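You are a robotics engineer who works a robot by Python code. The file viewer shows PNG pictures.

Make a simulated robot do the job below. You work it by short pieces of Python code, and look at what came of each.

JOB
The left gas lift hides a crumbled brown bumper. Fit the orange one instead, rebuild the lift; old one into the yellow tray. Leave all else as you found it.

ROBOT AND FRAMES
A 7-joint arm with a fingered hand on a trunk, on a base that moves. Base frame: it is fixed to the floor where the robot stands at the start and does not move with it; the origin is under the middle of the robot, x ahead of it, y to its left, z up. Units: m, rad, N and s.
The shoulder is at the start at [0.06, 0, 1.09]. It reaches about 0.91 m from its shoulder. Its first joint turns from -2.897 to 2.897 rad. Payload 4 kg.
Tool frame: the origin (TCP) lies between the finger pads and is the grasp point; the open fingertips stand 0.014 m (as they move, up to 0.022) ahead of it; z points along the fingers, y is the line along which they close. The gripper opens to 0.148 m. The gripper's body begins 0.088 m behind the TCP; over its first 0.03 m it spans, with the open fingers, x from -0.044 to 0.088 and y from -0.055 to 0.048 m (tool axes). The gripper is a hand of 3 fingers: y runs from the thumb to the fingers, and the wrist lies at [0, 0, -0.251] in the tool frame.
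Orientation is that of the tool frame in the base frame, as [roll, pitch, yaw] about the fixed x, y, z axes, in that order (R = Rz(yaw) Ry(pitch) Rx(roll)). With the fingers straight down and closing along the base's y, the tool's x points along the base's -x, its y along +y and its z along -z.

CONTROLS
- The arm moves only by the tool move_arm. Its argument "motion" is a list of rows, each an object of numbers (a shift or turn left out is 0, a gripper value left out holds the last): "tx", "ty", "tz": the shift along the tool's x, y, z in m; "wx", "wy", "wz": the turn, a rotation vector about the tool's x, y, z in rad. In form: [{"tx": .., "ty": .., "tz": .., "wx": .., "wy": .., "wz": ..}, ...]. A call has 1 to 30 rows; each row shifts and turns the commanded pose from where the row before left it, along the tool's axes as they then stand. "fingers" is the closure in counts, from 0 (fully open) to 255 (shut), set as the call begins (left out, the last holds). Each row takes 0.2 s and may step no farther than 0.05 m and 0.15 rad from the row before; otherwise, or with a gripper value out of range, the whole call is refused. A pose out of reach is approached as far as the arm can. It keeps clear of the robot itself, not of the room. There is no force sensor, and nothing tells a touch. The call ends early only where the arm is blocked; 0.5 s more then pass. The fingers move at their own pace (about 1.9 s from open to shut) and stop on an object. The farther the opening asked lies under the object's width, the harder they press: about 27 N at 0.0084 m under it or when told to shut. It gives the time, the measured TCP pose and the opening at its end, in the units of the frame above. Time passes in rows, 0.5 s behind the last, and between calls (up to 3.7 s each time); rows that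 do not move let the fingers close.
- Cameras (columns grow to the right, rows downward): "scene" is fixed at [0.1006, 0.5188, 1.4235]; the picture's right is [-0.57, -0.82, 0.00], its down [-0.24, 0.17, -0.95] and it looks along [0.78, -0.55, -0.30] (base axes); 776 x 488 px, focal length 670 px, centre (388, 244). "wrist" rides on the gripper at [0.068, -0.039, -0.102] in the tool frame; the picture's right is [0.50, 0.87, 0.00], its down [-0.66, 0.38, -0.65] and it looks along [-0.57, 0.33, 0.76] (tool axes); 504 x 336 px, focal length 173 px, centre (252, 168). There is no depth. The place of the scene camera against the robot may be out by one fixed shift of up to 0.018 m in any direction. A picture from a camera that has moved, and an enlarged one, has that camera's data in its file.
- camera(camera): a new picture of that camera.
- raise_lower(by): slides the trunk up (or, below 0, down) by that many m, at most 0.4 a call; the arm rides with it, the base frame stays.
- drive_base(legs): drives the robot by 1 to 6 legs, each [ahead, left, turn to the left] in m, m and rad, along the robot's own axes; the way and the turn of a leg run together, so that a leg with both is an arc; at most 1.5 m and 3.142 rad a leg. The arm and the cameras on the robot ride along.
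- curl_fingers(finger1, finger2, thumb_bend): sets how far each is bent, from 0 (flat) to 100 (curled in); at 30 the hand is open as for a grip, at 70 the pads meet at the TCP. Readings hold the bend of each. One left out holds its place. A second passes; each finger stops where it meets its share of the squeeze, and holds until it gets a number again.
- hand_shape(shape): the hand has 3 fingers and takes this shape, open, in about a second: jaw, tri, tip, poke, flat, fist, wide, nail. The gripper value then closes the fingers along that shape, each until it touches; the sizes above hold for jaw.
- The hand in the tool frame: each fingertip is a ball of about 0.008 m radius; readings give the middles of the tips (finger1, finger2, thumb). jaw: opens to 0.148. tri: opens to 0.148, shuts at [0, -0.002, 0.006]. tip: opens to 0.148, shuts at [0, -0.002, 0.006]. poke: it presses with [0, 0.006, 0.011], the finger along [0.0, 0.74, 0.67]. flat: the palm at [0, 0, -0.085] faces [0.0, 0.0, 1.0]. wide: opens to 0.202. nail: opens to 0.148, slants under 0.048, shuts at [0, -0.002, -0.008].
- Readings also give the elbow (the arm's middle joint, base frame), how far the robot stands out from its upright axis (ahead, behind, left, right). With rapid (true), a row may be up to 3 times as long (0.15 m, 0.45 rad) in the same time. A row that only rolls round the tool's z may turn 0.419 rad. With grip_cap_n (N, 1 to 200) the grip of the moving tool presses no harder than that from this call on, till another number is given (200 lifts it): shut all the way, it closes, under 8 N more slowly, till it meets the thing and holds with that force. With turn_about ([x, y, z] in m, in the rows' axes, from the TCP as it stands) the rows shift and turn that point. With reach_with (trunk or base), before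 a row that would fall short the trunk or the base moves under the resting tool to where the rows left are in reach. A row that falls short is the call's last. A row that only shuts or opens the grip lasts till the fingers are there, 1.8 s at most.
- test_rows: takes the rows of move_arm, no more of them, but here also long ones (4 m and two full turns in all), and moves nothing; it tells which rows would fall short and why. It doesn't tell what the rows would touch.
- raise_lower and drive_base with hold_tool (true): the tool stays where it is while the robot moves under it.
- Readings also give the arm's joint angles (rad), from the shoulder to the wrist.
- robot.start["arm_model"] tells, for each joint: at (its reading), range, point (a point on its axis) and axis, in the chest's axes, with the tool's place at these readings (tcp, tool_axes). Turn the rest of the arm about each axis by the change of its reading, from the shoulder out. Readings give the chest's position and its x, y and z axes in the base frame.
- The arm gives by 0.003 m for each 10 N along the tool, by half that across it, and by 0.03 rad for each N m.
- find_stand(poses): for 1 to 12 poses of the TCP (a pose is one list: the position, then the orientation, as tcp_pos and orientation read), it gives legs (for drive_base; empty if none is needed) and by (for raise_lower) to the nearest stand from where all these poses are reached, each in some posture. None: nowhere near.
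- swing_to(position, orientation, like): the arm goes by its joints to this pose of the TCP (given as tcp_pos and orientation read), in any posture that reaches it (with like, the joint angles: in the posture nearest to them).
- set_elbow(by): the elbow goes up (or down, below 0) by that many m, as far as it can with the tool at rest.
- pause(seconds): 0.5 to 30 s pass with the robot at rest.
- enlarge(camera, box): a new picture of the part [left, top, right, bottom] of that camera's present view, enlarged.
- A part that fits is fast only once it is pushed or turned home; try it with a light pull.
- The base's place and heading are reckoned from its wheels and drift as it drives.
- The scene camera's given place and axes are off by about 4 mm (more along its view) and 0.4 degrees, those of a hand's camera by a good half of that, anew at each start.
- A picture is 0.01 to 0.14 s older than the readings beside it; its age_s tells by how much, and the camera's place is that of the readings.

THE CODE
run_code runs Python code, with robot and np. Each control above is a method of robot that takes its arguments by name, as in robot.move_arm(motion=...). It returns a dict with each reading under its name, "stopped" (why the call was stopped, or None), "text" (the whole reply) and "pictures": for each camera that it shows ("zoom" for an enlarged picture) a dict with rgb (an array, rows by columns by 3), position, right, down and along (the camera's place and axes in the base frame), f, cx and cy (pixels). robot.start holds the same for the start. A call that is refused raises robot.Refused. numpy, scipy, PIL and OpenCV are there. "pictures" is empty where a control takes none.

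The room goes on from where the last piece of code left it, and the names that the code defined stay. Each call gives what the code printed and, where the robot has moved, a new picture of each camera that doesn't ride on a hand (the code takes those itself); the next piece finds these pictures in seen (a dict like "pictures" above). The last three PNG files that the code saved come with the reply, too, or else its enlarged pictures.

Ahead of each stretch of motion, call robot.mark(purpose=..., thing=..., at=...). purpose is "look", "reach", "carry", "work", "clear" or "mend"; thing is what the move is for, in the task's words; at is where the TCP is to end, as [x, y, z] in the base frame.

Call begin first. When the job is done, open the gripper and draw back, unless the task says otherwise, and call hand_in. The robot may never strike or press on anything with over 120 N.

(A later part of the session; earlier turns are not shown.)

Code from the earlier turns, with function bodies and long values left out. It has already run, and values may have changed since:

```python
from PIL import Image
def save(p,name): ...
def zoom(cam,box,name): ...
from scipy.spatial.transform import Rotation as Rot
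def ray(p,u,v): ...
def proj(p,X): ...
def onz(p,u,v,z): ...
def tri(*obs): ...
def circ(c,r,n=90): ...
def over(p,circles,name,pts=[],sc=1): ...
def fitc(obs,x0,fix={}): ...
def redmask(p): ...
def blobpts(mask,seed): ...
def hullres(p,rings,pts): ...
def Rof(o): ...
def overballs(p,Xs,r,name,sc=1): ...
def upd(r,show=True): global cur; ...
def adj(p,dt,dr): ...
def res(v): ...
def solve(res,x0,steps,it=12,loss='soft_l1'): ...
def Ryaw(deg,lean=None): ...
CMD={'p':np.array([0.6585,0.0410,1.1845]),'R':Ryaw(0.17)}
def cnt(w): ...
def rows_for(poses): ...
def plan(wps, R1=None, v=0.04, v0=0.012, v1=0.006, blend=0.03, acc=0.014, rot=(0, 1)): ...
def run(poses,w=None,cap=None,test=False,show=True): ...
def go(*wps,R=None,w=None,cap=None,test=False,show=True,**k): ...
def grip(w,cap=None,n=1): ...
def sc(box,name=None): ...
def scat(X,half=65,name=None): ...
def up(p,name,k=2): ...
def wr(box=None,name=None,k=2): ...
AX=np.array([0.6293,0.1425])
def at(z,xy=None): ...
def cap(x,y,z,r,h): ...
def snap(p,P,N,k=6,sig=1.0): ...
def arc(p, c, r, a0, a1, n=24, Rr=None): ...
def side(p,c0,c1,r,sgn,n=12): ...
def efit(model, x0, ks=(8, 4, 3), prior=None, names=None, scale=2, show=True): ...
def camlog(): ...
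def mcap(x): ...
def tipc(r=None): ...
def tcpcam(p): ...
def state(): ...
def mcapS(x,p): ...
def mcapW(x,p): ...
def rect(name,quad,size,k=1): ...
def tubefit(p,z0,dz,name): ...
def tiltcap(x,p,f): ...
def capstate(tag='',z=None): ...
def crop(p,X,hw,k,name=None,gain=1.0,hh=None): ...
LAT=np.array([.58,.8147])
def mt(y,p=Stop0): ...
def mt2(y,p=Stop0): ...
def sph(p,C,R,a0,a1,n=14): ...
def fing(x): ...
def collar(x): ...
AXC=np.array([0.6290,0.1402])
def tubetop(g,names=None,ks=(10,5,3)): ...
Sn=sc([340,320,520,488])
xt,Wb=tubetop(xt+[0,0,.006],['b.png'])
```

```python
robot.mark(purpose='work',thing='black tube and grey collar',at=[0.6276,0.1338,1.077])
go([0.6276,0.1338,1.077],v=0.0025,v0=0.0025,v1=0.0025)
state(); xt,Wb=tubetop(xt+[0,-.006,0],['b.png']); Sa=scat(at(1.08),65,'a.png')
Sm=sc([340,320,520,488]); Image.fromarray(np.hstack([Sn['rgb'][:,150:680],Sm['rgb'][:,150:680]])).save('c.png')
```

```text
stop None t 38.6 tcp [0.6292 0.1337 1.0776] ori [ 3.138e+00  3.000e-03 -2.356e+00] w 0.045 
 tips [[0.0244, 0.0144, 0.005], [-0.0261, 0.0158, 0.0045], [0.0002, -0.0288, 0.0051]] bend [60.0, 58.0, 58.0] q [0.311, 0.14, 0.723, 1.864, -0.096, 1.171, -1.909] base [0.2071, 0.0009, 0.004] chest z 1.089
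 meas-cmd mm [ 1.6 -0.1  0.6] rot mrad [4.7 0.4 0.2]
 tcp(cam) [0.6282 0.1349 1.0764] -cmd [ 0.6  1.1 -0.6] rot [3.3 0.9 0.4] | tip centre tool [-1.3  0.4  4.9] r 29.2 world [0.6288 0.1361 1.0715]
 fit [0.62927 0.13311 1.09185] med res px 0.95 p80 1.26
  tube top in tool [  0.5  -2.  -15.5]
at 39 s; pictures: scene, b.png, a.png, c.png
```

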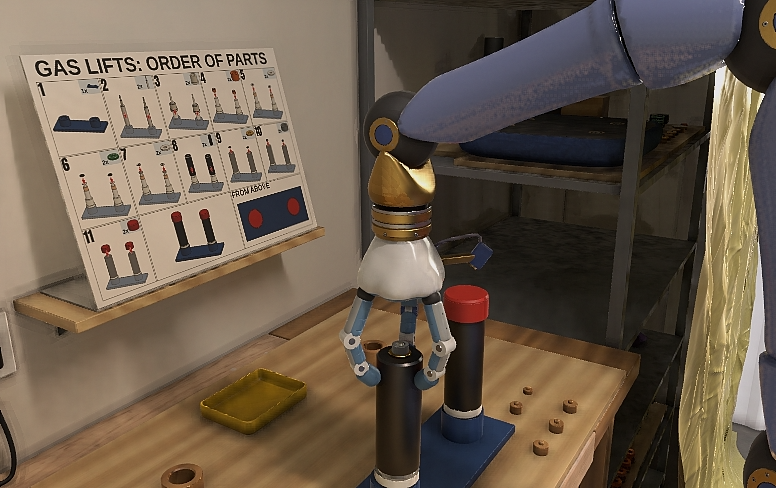

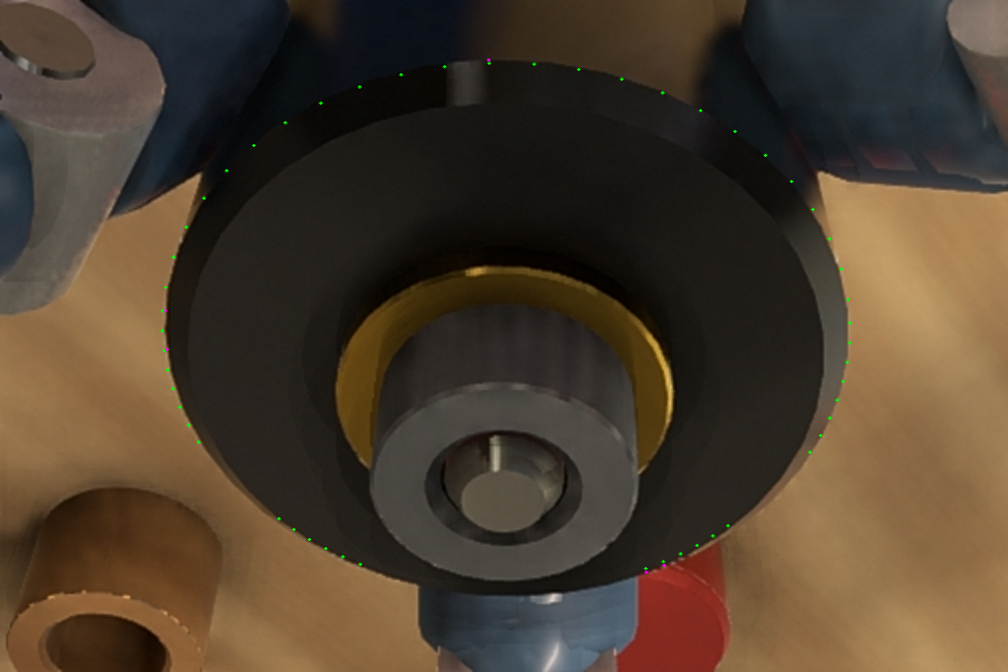

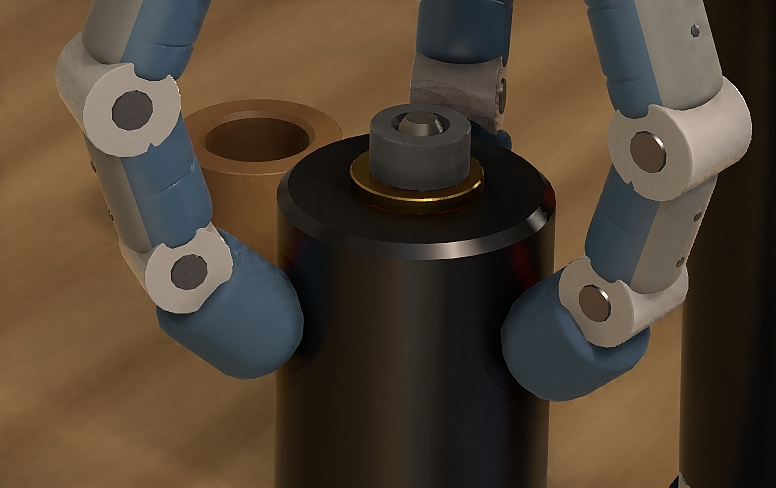

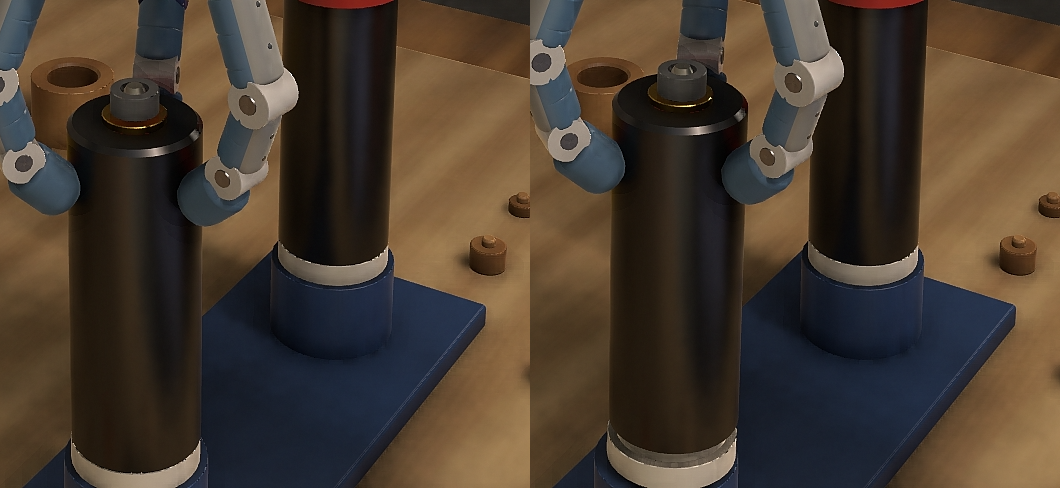

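```python
go([0.6276,0.1298,1.077],v=0.002,v0=0.002,v1=0.002)
state(); xt,Wb=tubetop(xt+[0,-.003,0],['b.png']); Sa=scat(at(1.08),65,'a.png')
Sm2=sc([340,320,520,488]); Image.fromarray(np.hstack([Sm['rgb'][:,150:680],Sm2['rgb'][:,150:680]])).save('c.png')
```

```text
stop None t 39.3 tcp [0.6293 0.1302 1.0765] ori [ 3.134  0.006 -2.355] w 0.0451 
 tips [[0.0244, 0.0144, 0.005], [-0.0271, 0.0152, 0.0052], [0.0002, -0.0288, 0.0051]] bend [60.0, 58.0, 58.0] q [0.319, 0.136, 0.717, 1.868, -0.089, 1.169, -1.927] base [0.2071, 0.0009, 0.004] chest z 1.0891
 meas-cmd mm [ 1.7  0.4 -0.5] rot mrad [9.6 1.1 1.2]
 tcp(cam) [0.6287 0.1296 1.0763] -cmd [ 1.1 -0.2 -0.7] rot [7.4 2.6 1.3] | tip centre tool [-1.6  0.6  5.1] r 29.4 world [0.6294 0.1312 1.0712]
 fit [0.63054 0.13146 1.08927] med res px 0.89 p80 1.97
  tube top in tool [ -2.7   0.1 -13. ]
at 39 s; pictures: scene, b.png, a.png, c.png
```

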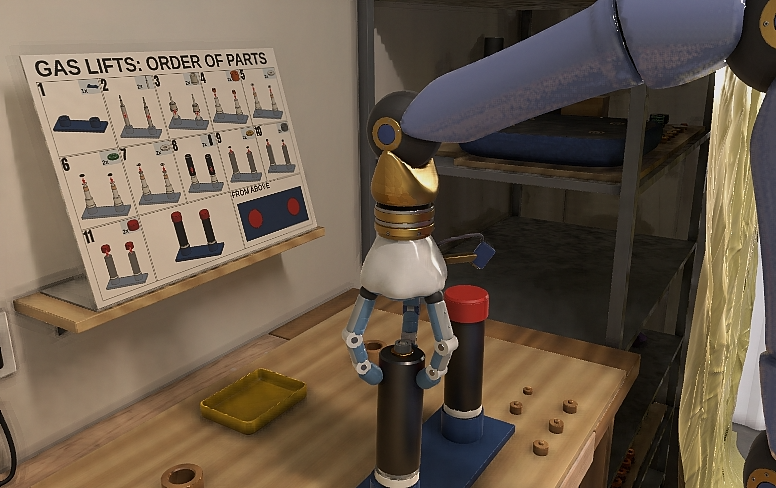

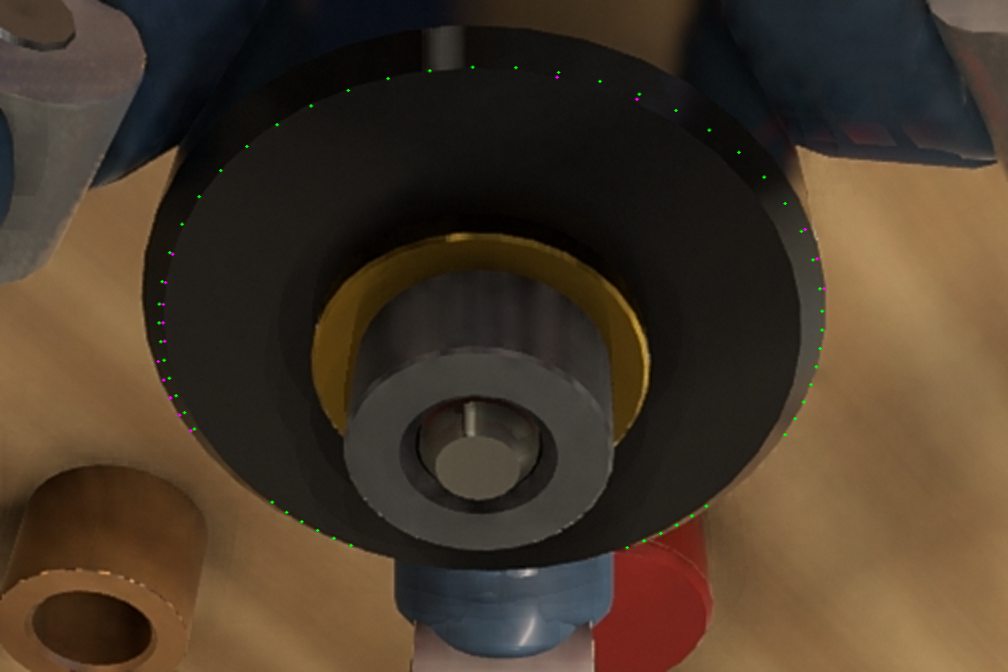

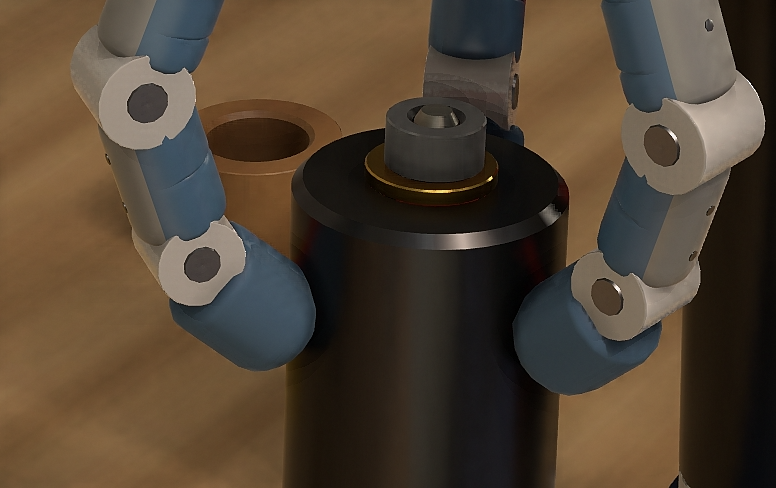

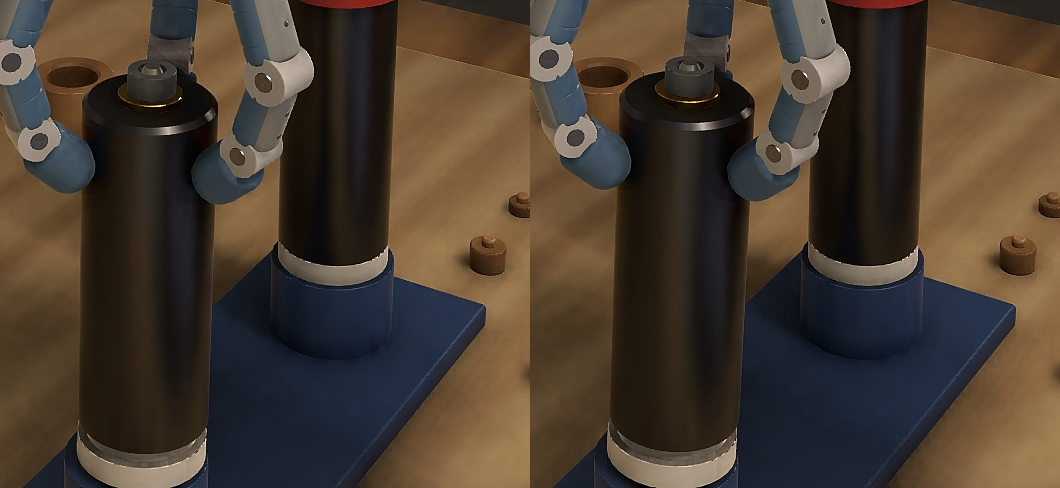

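```python
go([0.6276,0.1283,1.082],v=0.002,v0=0.002,v1=0.002)
state(); Wb=wr([198,150,306,222],'b.png'); Sa=scat(at(1.08),65,'a.png')
Sm=sc([340,320,520,488]); Image.fromarray(np.hstack([Sm2['rgb'][:,150:680],Sm['rgb'][:,150:680]])).save('c.png')
```

```text
stop None t 40.1 tcp [0.6292 0.1281 1.0813] ori [ 3.134  0.006 -2.355] w 0.0451 
 tips [[0.0244, 0.0144, 0.005], [-0.0271, 0.0152, 0.0052], [0.0001, -0.0303, 0.0062]] bend [60.0, 58.0, 58.0] q [0.325, 0.129, 0.716, 1.859, -0.082, 1.182, -1.936] base [0.2071, 0.0008, 0.004] chest z 1.0891
 meas-cmd mm [ 1.6 -0.2 -0.7] rot mrad [9.6 1.1 1.2]
 tcp(cam) [0.6288 0.1291 1.0807] -cmd [ 1.2  0.8 -1.3] rot [ 8.3  0.8 -0. ] | tip centre tool [-1.6 -0.4  5.5] r 29.9 world [0.6302 0.13   1.0752]
at 40 s; pictures: scene, b.png, a.png, c.png
```

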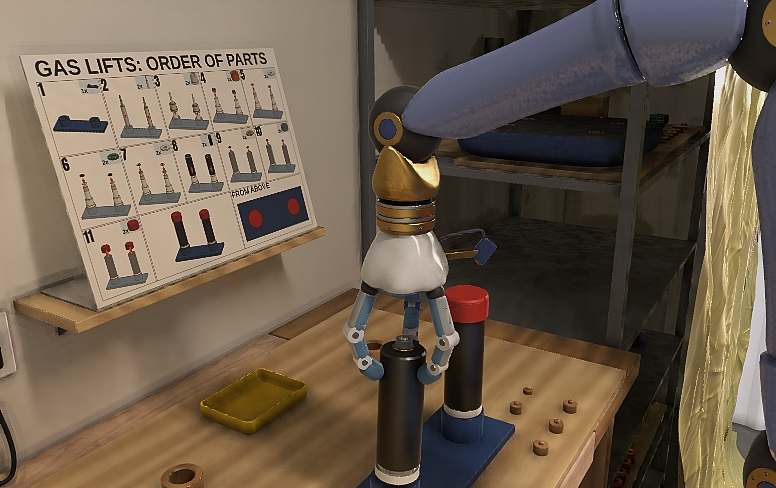

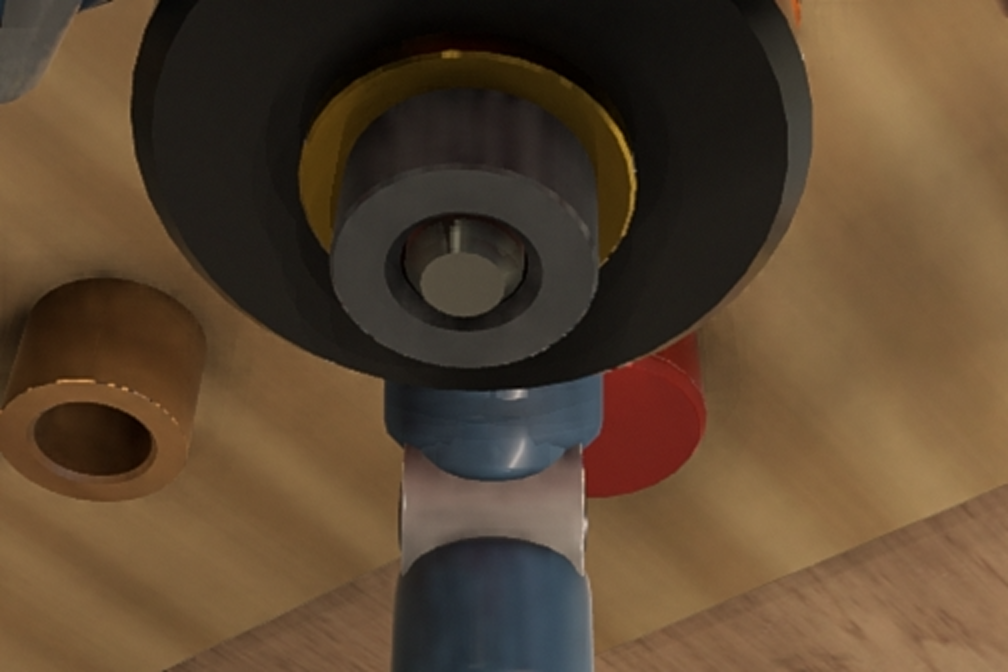

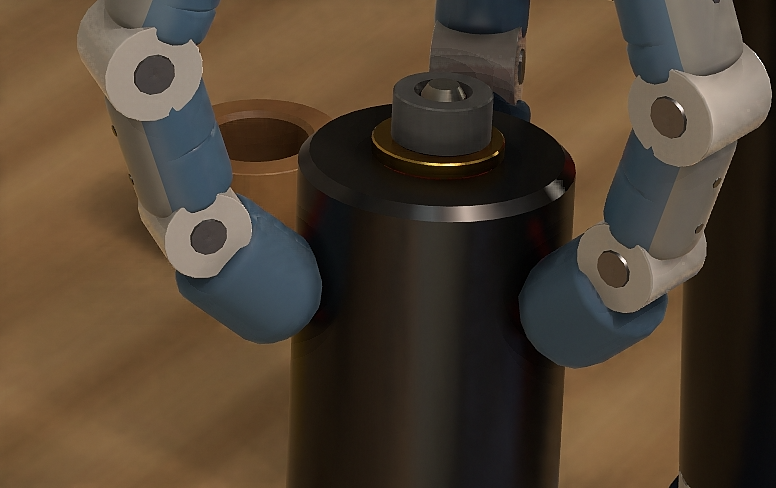

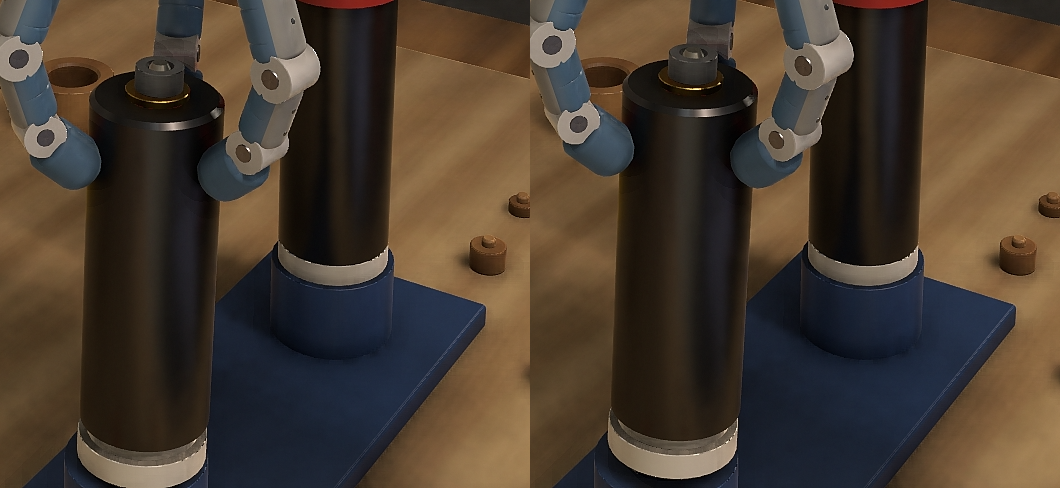

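```python
def collarS(g,names=None):
    p=scat(at(1.085),65)
    def m(y): 
        c=at(y[1],AX+y[0]*LAT); return [(p,arc(p,c,.009,100,260)),(p,side(p,c-[0,0,.001],c-[0,0,.007],.0091,1,6)),(p,side(p,c-[0,0,.001],c-[0,0,.007],.0091,-1,6))]
    best=None
    y=efit(m,g,ks=(14,8,3),names=names); return y,p
y0,Sa=collarS([-0.0105,1.1085]); 
gp=CMD['p']-[0,0,0.009]
Rt=Rot.from_rotvec([0.05,0,0]).as_matrix()
newp=gp+Rt@(CMD['p']-gp)+[0,-0.002,-0.004]
go(newp,R=Rt@CMD['R'],v=0.0012,v0=0.0012,v1=0.0012)
state(); y1,Sa=collarS([y0[0]-.001,y0[1]-.003],['a.png']); Wb=wr([198,150,306,222],'b.png')
Sm2=sc([340,320,520,488]); Image.fromarray(np.hstack([Sm['rgb'][:,150:680],Sm2['rgb'][:,150:680]])).save('c.png')
```

```text
fit [-0.00986  1.10969] med res px 0.75 p80 1.5
stop None t 41.2 tcp [0.6301 0.1257 1.0773] ori [ 3.106  0.04  -2.356] w 0.0451 
 tips [[0.0244, 0.0144, 0.005], [-0.0271, 0.0152, 0.0052], [0.0001, -0.0303, 0.0062]] bend [60.0, 58.0, 58.0] q [0.356, 0.117, 0.707, 1.881, -0.028, 1.15, -1.997] base [0.2071, 0.0008, 0.004] chest z 1.0891
 meas-cmd mm [ 2.5 -0.2 -0.7] rot mrad [ 3.4 -3.1  0.8]
 tcp(cam) [0.6293 0.1266 1.0772] -cmd [ 1.7  0.7 -0.8] rot [ 3.4 -0.3  1.1] | tip centre tool [-1.6 -0.4  5.5] r 29.9 world [0.6307 0.1277 1.0718]
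 fit [-0.01147  1.10792] med res px 0.59 p80 1.36
at 41 s; pictures: scene, a.png, b.png, c.png
```

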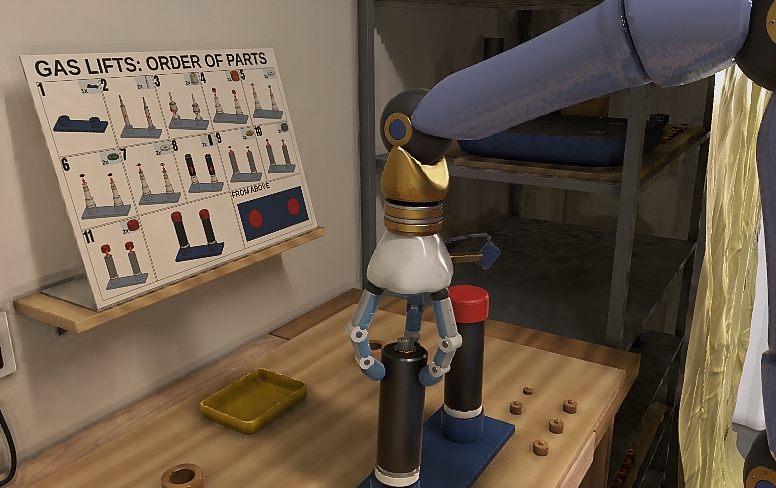

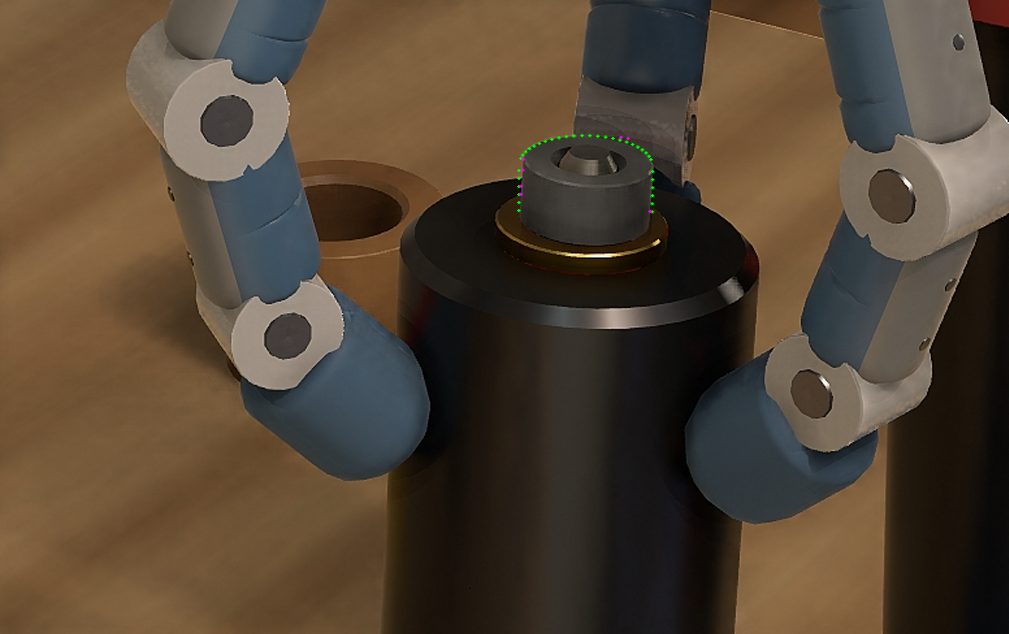

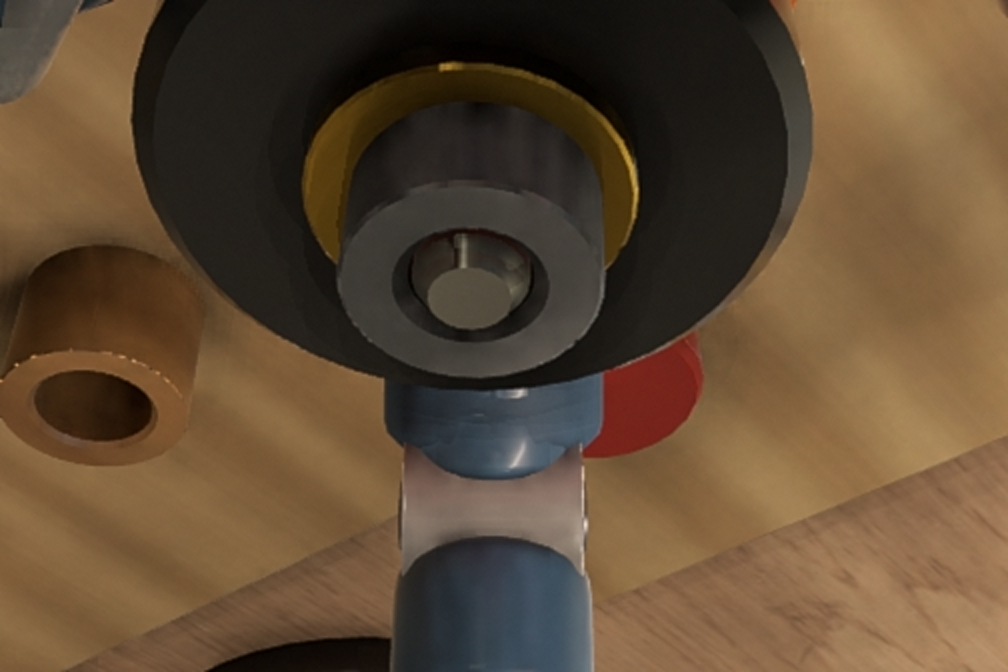

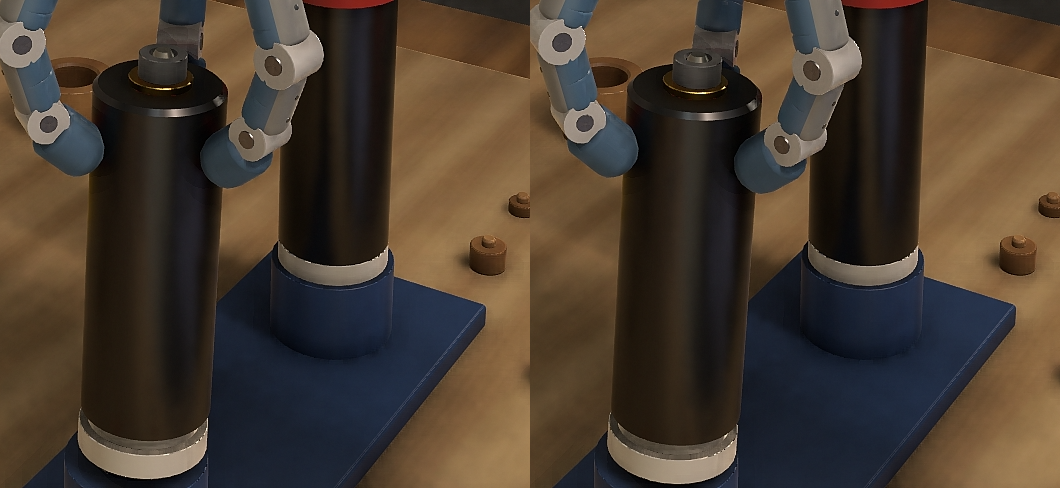

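```python
go(CMD['p']+[0,0,-0.005],v=0.0017,v0=0.0017,v1=0.0017)
state(); y2,Sa=collarS([y1[0],y1[1]-.004],['a.png']); Wb=wr([198,150,306,222],'b.png')
Sm=sc([340,320,520,488]); Image.fromarray(np.hstack([Sm2['rgb'][:,150:680],Sm['rgb'][:,150:680]])).save('c.png')
```

```text
stop None t 42.1 tcp [0.6305 0.1264 1.0739] ori [ 3.106  0.04  -2.356] w 0.0451 
 tips [[0.0244, 0.0144, 0.005], [-0.0271, 0.0152, 0.0052], [0.001, -0.0287, 0.0053]] bend [60.0, 58.0, 58.0] q [0.354, 0.12, 0.707, 1.89, -0.031, 1.14, -1.993] base [0.2071, 0.0009, 0.004] chest z 1.0891
 meas-cmd mm [2.9 0.5 0.9] rot mrad [ 3.4 -3.1  0.8]
 tcp(cam) [0.6299 0.126  1.0742] -cmd [2.3 0.1 1.2] rot [ 2.3 -1.1  0. ] | tip centre tool [-1.6  0.6  5.2] r 29.4 world [0.6306 0.1278 1.0691]
 fit [-0.01145  1.10407] med res px 0.81 p80 1.07
at 42 s; pictures: scene, a.png, b.png, c.png
```

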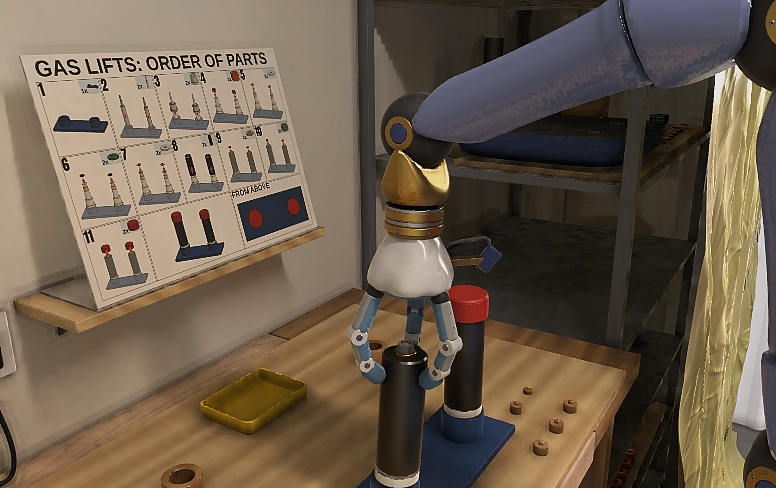

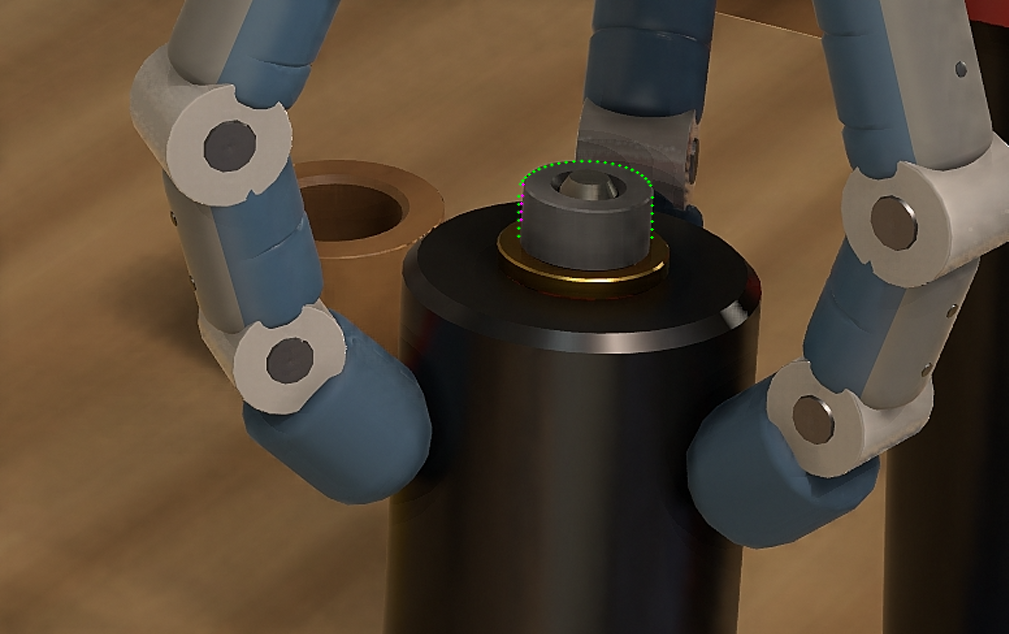

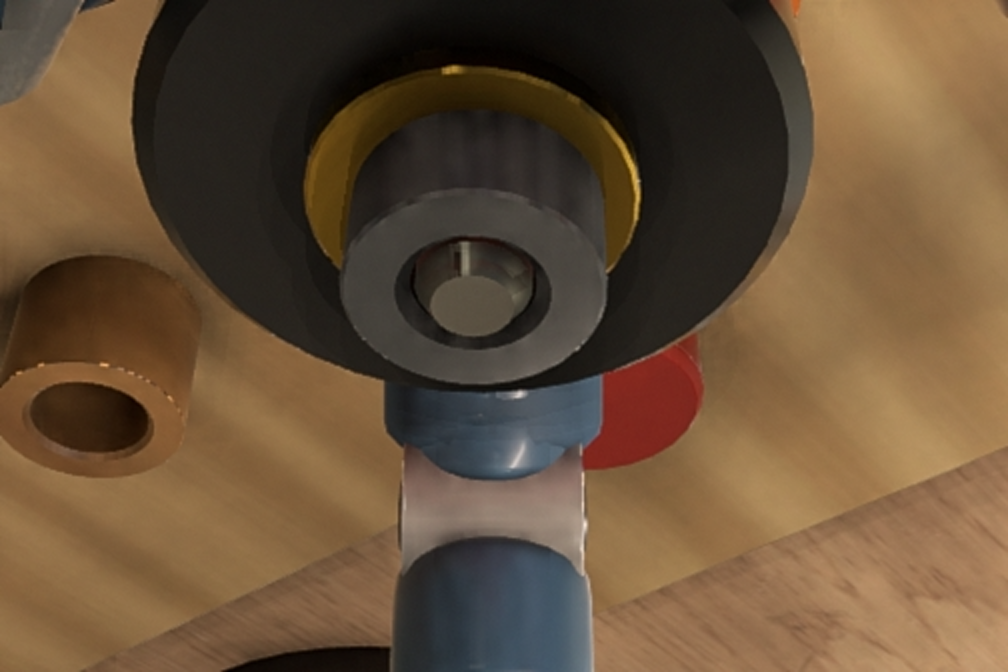

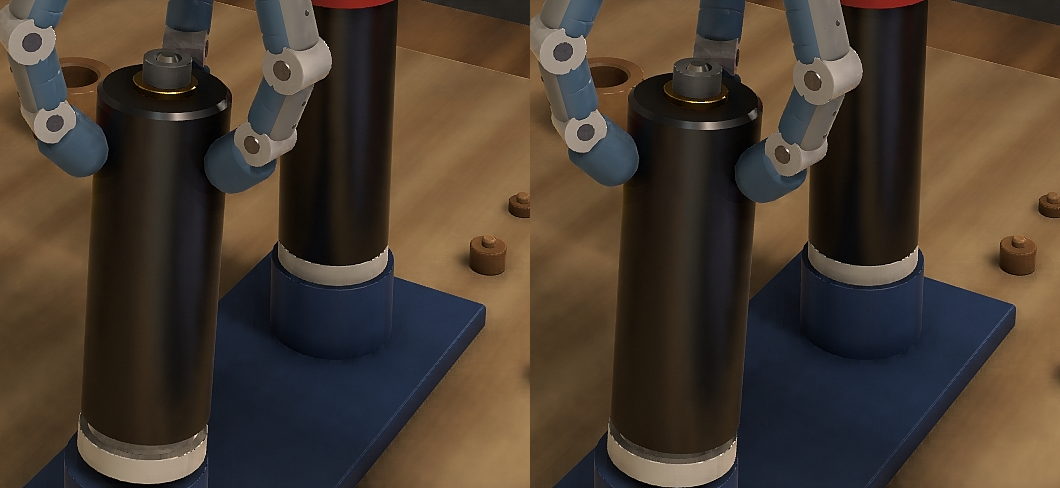

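```python
gp=CMD['p']-[0,0,0.009]; Rt=Rot.from_rotvec([0.025,0,0]).as_matrix()
go(gp+Rt@(CMD['p']-gp)+[0,-0.004,-0.001],R=Rt@CMD['R'],v=0.0015,v0=0.0015,v1=0.0015)
state(); y3,Sa=collarS([y2[0]-.003,y2[1]])
go(CMD['p']+[0,-0.0008,0.008],v=0.002,v0=0.002,v1=0.002)
state(); y4,Sa=collarS([y3[0]-.0006,y3[1]+.004],['a.png']); Wb=wr([198,150,306,222],'b.png')
Sm2=sc([340,320,520,488]); Image.fromarray(np.hstack([Sm['rgb'][:,150:680],Sm2['rgb'][:,150:680]])).save('c.png')
```

```text
stop None t 42.9 tcp [0.628  0.1247 1.0732] ori [ 3.092  0.056 -2.355] w 0.0442 
 tips [[0.0226, 0.0137, 0.0058], [-0.0274, 0.014, 0.0064], [0.001, -0.0287, 0.0053]] bend [60.0, 57.0, 58.0] q [0.374, 0.112, 0.7, 1.902, 0.0, 1.126, -2.033] base [0.2071, 0.0009, 0.005] chest z 1.0901
 meas-cmd mm [0.4 3.1 1.2] rot mrad [-0.3 -4.6  2.4]
 tcp(cam) [0.6285 0.124  1.0726] -cmd [0.9 2.3 0.7] rot [ 0.8 -2.2  2.8] | tip centre tool [-2.5 -0.2  5.8] r 28.7 world [0.6305 0.126  1.067 ]
 fit [-0.01187  1.10341] med res px 0.58 p80 1.59
stop None t 44.1 tcp [0.6301 0.1231 1.0802] ori [ 3.089  0.055 -2.354] w 0.0441 
 tips [[0.0226, 0.0137, 0.0058], [-0.0285, 0.016, 0.0062], [0.001, -0.0287, 0.0053]] bend [60.0, 57.0, 58.0] q [0.375, 0.106, 0.698, 1.888, 0.005, 1.147, -2.039] base [0.2071, 0.0008, 0.004] chest z 1.0901
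 meas-cmd mm [2.5 2.3 0.2] rot mrad [ 1.1 -1.8  3.6]
 tcp(cam) [0.6299 0.1243 1.0794] -cmd [ 2.3  3.4 -0.6] rot [0.1 0.2 2.8] | tip centre tool [-3.6  0.3  5.8] r 29.4 world [0.6322 0.1275 1.0738]
 fit [-0.0122   1.10915] med res px 0.73 p80 0.98
at 44 s; pictures: scene, a.png, b.png, c.png
```

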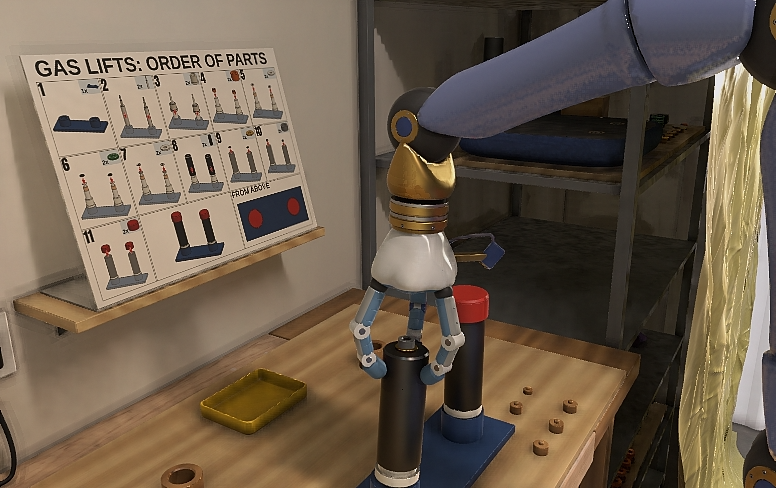

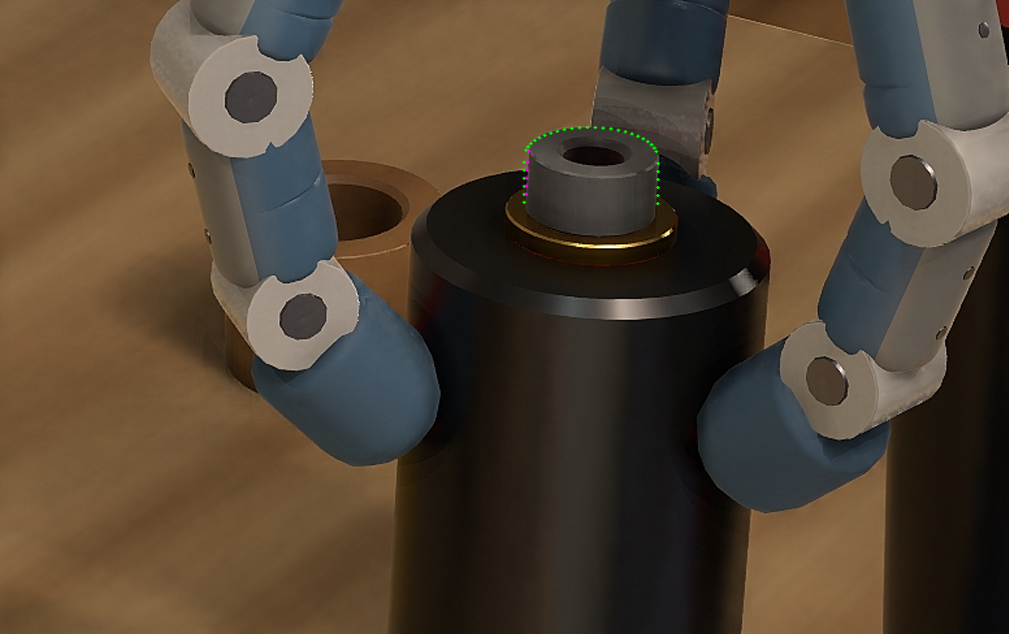

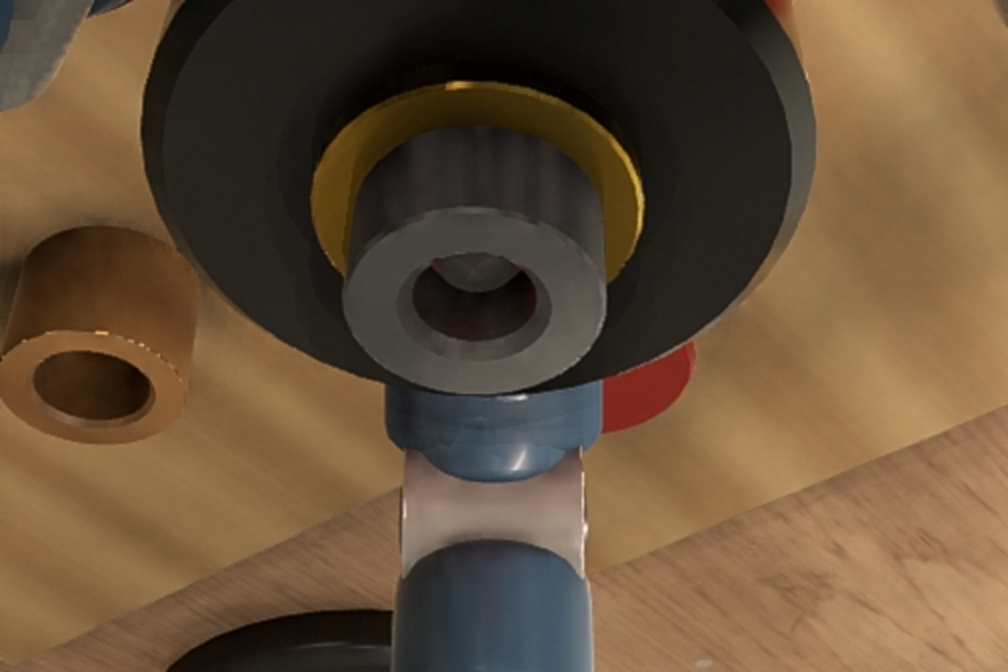

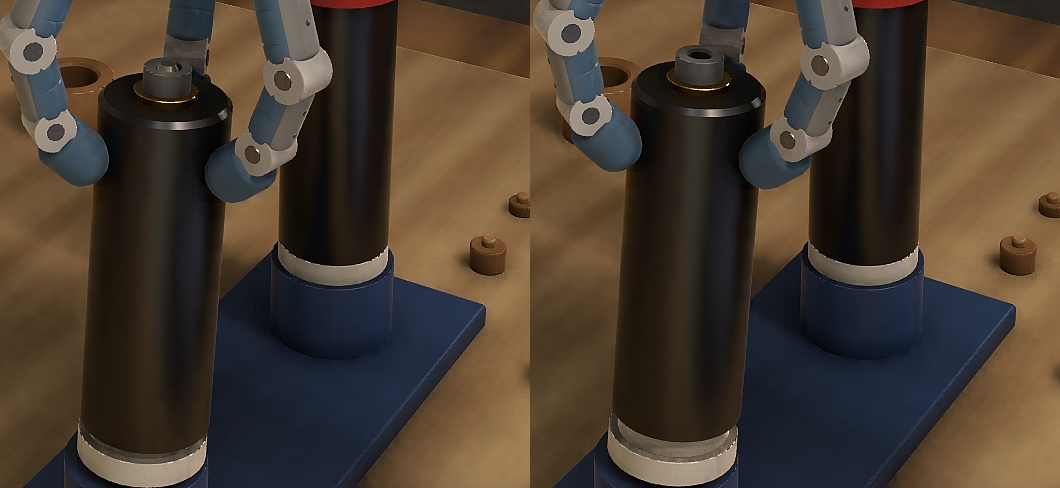

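```python
go([0.6280,0.1408,1.079],R=Ryaw(45),v=0.004,v0=0.003,v1=0.003)
state(); y5,Sa=collarS([0,1.104],['a.png']); Wb=wr([198,150,306,222],'b.png')
Sm=sc([340,320,520,488]); Image.fromarray(np.hstack([Sn['rgb'][:,150:680],Sm['rgb'][:,150:680]])).save('c.png')
```

```text
stop None t 45.7 tcp [0.6292 0.1403 1.0785] ori [-3.142e+00  1.000e-03 -2.357e+00] w 0.0447 
 tips [[0.0243, 0.0129, 0.0055], [-0.0266, 0.0144, 0.0046], [0.001, -0.0287, 0.0053]] bend [60.0, 58.0, 58.0] q [0.288, 0.15, 0.723, 1.847, -0.106, 1.182, -1.883] base [0.2071, 0.0009, 0.004] chest z 1.09
 meas-cmd mm [ 1.2 -0.5 -0.5] rot mrad [ 1.  -0.4 -0.8]
 tcp(cam) [0.6299 0.1407 1.0786] -cmd [ 1.9 -0.1 -0.4] rot [ 2.2  1.9 -2.3] | tip centre tool [-1.6  0.1  5.1] r 28.9 world [0.631  0.1419 1.0735]
 fit [0.00138 1.10398] med res px 0.21 p80 0.25
at 46 s; pictures: scene, a.png, b.png, c.png
```

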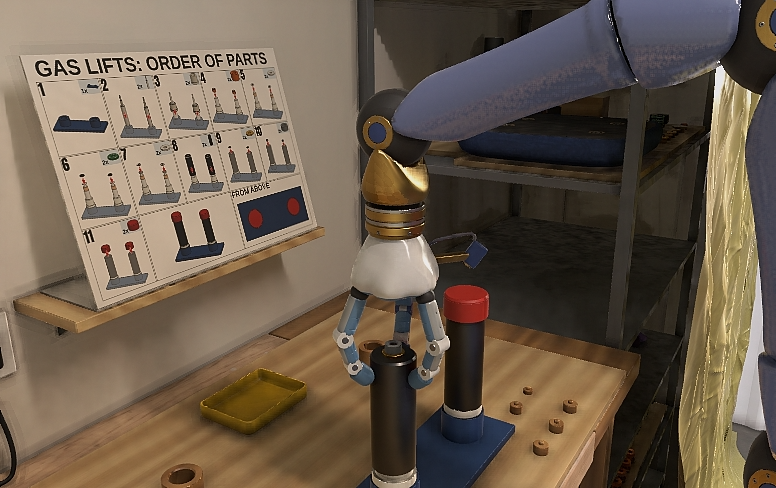

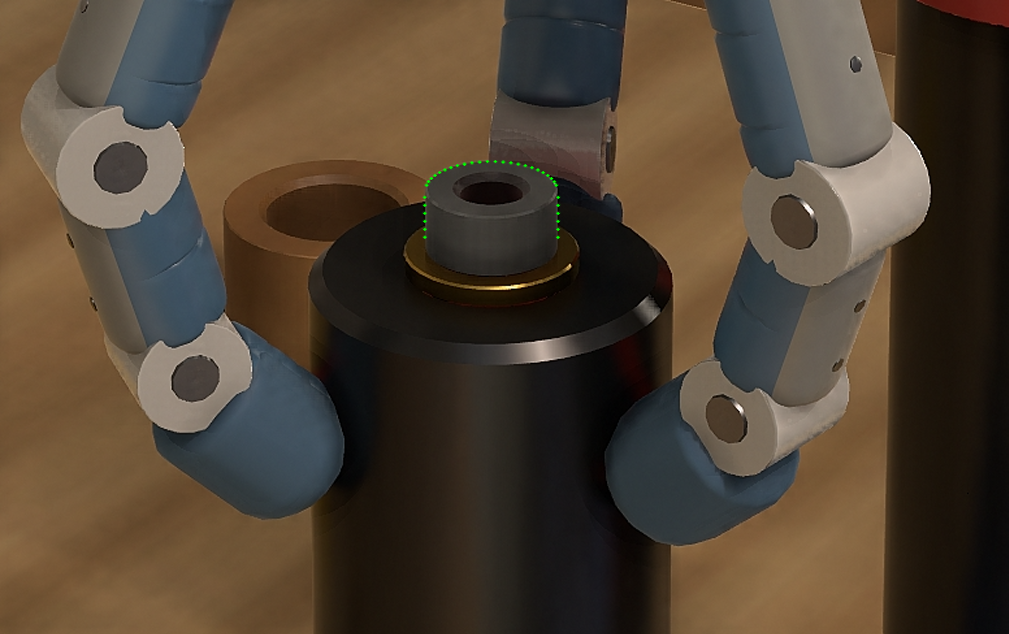

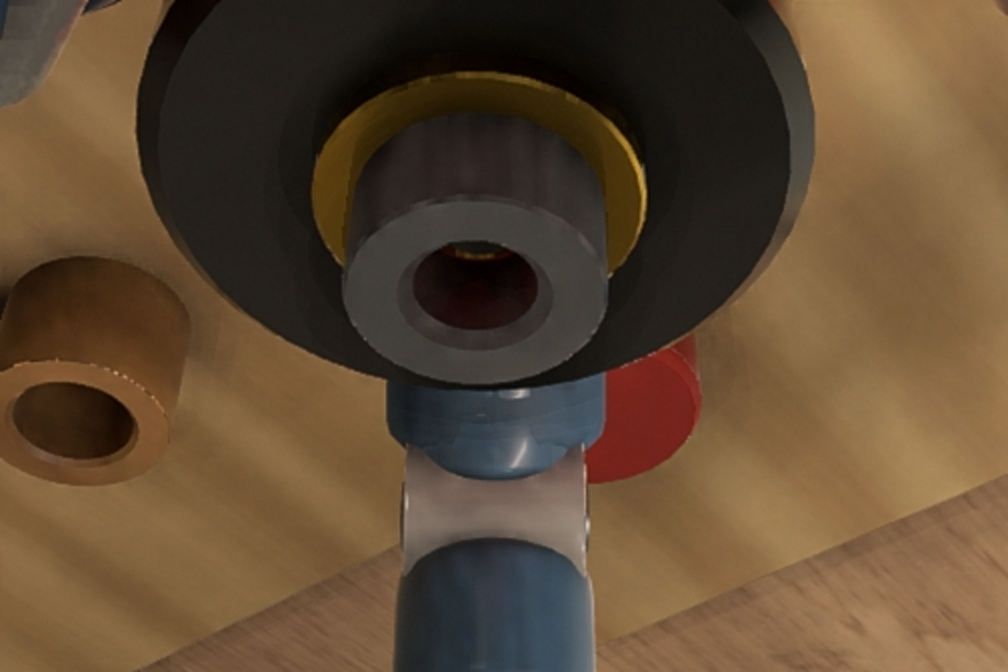

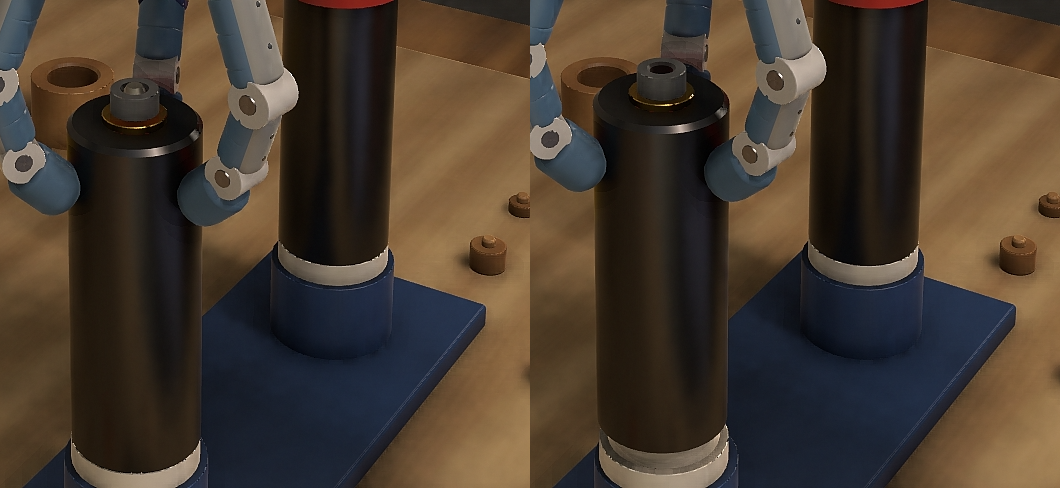

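```python
robot.mark(purpose='carry',thing='black tube with brass washer and collar on top',at=[0.6274,0.1402,1.128])
go([0.6274,0.1402,1.128],v=0.012,v0=0.004,v1=0.006,acc=0.004)
state(); Wb=wr([198,150,306,222],'b.png'); Sb=sc([325,395,465,488],'a.png')
```

```text
stop None t 47.4 tcp [0.6312 0.1402 1.1268] ori [ 3.140e+00  3.000e-03 -2.357e+00] w 0.0447 
 tips [[0.0243, 0.0129, 0.0055], [-0.0266, 0.0144, 0.0046], [0.001, -0.0287, 0.0053]] bend [60.0, 58.0, 58.0] q [0.295, 0.113, 0.721, 1.731, -0.075, 1.323, -1.913] base [0.2071, 0.0008, 0.004] chest z 1.09
 meas-cmd mm [ 3.8  0.  -1.2] rot mrad [ 3.2 -1.  -0.8]
 tcp(cam) [0.6297 0.1412 1.1273] -cmd [ 2.3  1.  -0.7] rot [ 2.  -2.5 -0.9] | tip centre tool [-1.6  0.1  5.1] r 28.9 world [0.6308 0.1423 1.1222]
at 47 s; pictures: scene, b.png, a.png
```

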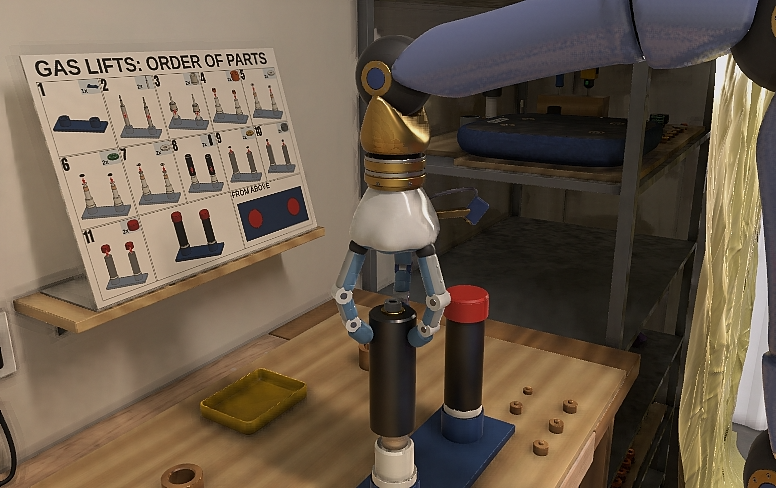

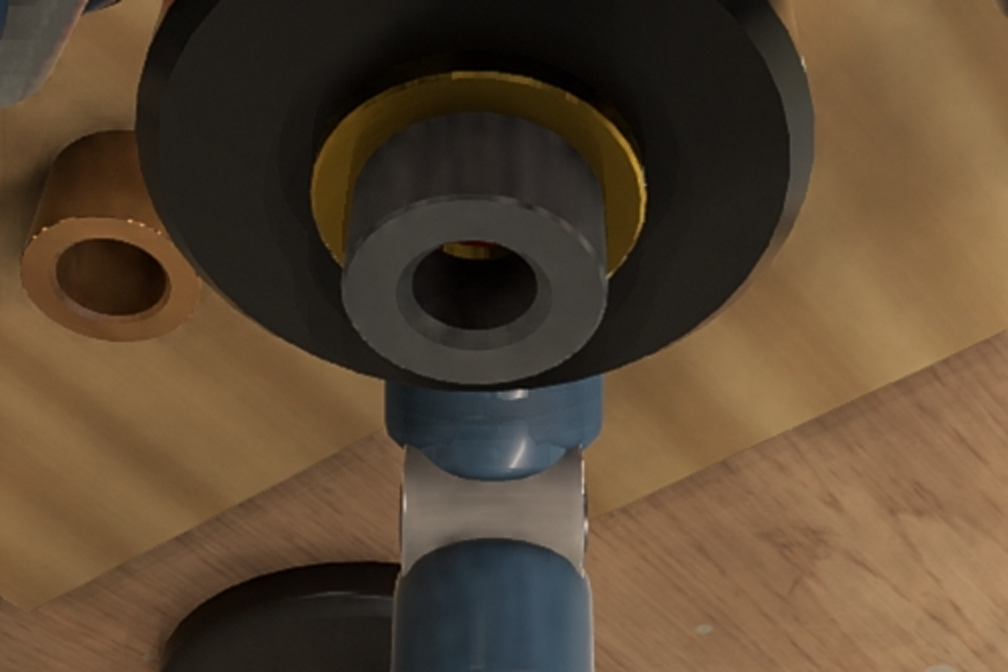

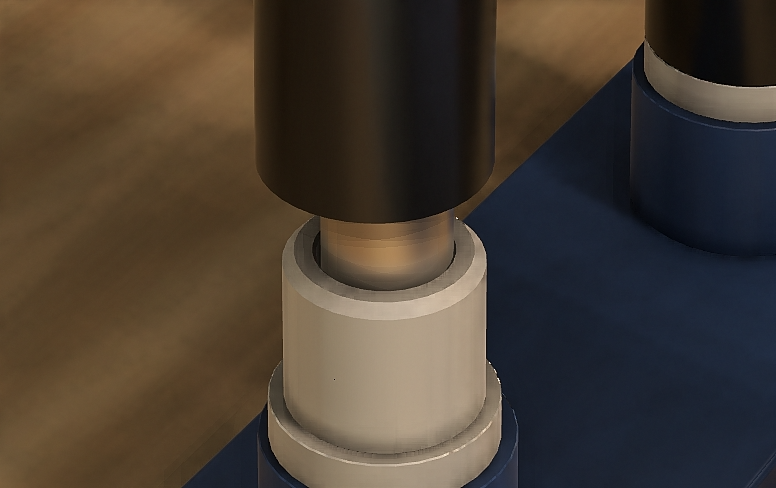

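```python
TUBP=np.array([0.742,0.238])
wps=[at(1.252,CMD['p']),at(1.235,[0.70,0.203]),at(1.10,TUBP),at(1.018,TUBP)]
ps=plan(wps,v=0.028,v0=0.006,v1=0.004,acc=0.006,blend=[.022,.03,.05]); print(len(ps)); 
for p_,_ in ps: print(p_.round(3),round(np.linalg.norm(p_[:2]-CMD['p'][:2]),3),end='; ')
print(run(ps,test=True))
```

```text
20
[0.627 0.14  1.137] 0.0; [0.627 0.14  1.152] 0.0; [0.627 0.14  1.172] 0.0; [0.627 0.14  1.198] 0.0; [0.627 0.14  1.226] 0.0; [0.636 0.148 1.248] 0.011; [0.657 0.166 1.245] 0.039; [0.677 0.183 1.24 ] 0.066; [0.696 0.2   1.23 ] 0.091; [0.709 0.21  1.207] 0.107; [0.717 0.217 1.182] 0.118; [0.725 0.223 1.156] 0.128; [0.732 0.23  1.13 ] 0.138; [0.738 0.234 1.105] 0.145; [0.74  0.237 1.082] 0.149; [0.742 0.238 1.062] 0.15; [0.742 0.238 1.046] 0.151; [0.742 0.238 1.033] 0.151; [0.742 0.238 1.024] 0.151; [0.742 0.238 1.018] 0.151; every row is in reach
fingertips at the last pose, as now bent (base frame): [[0.717, 0.23, 1.013], [0.752, 0.268, 1.014], [0.764, 0.218, 1.013]]
at 47 s; pictures: scene
```

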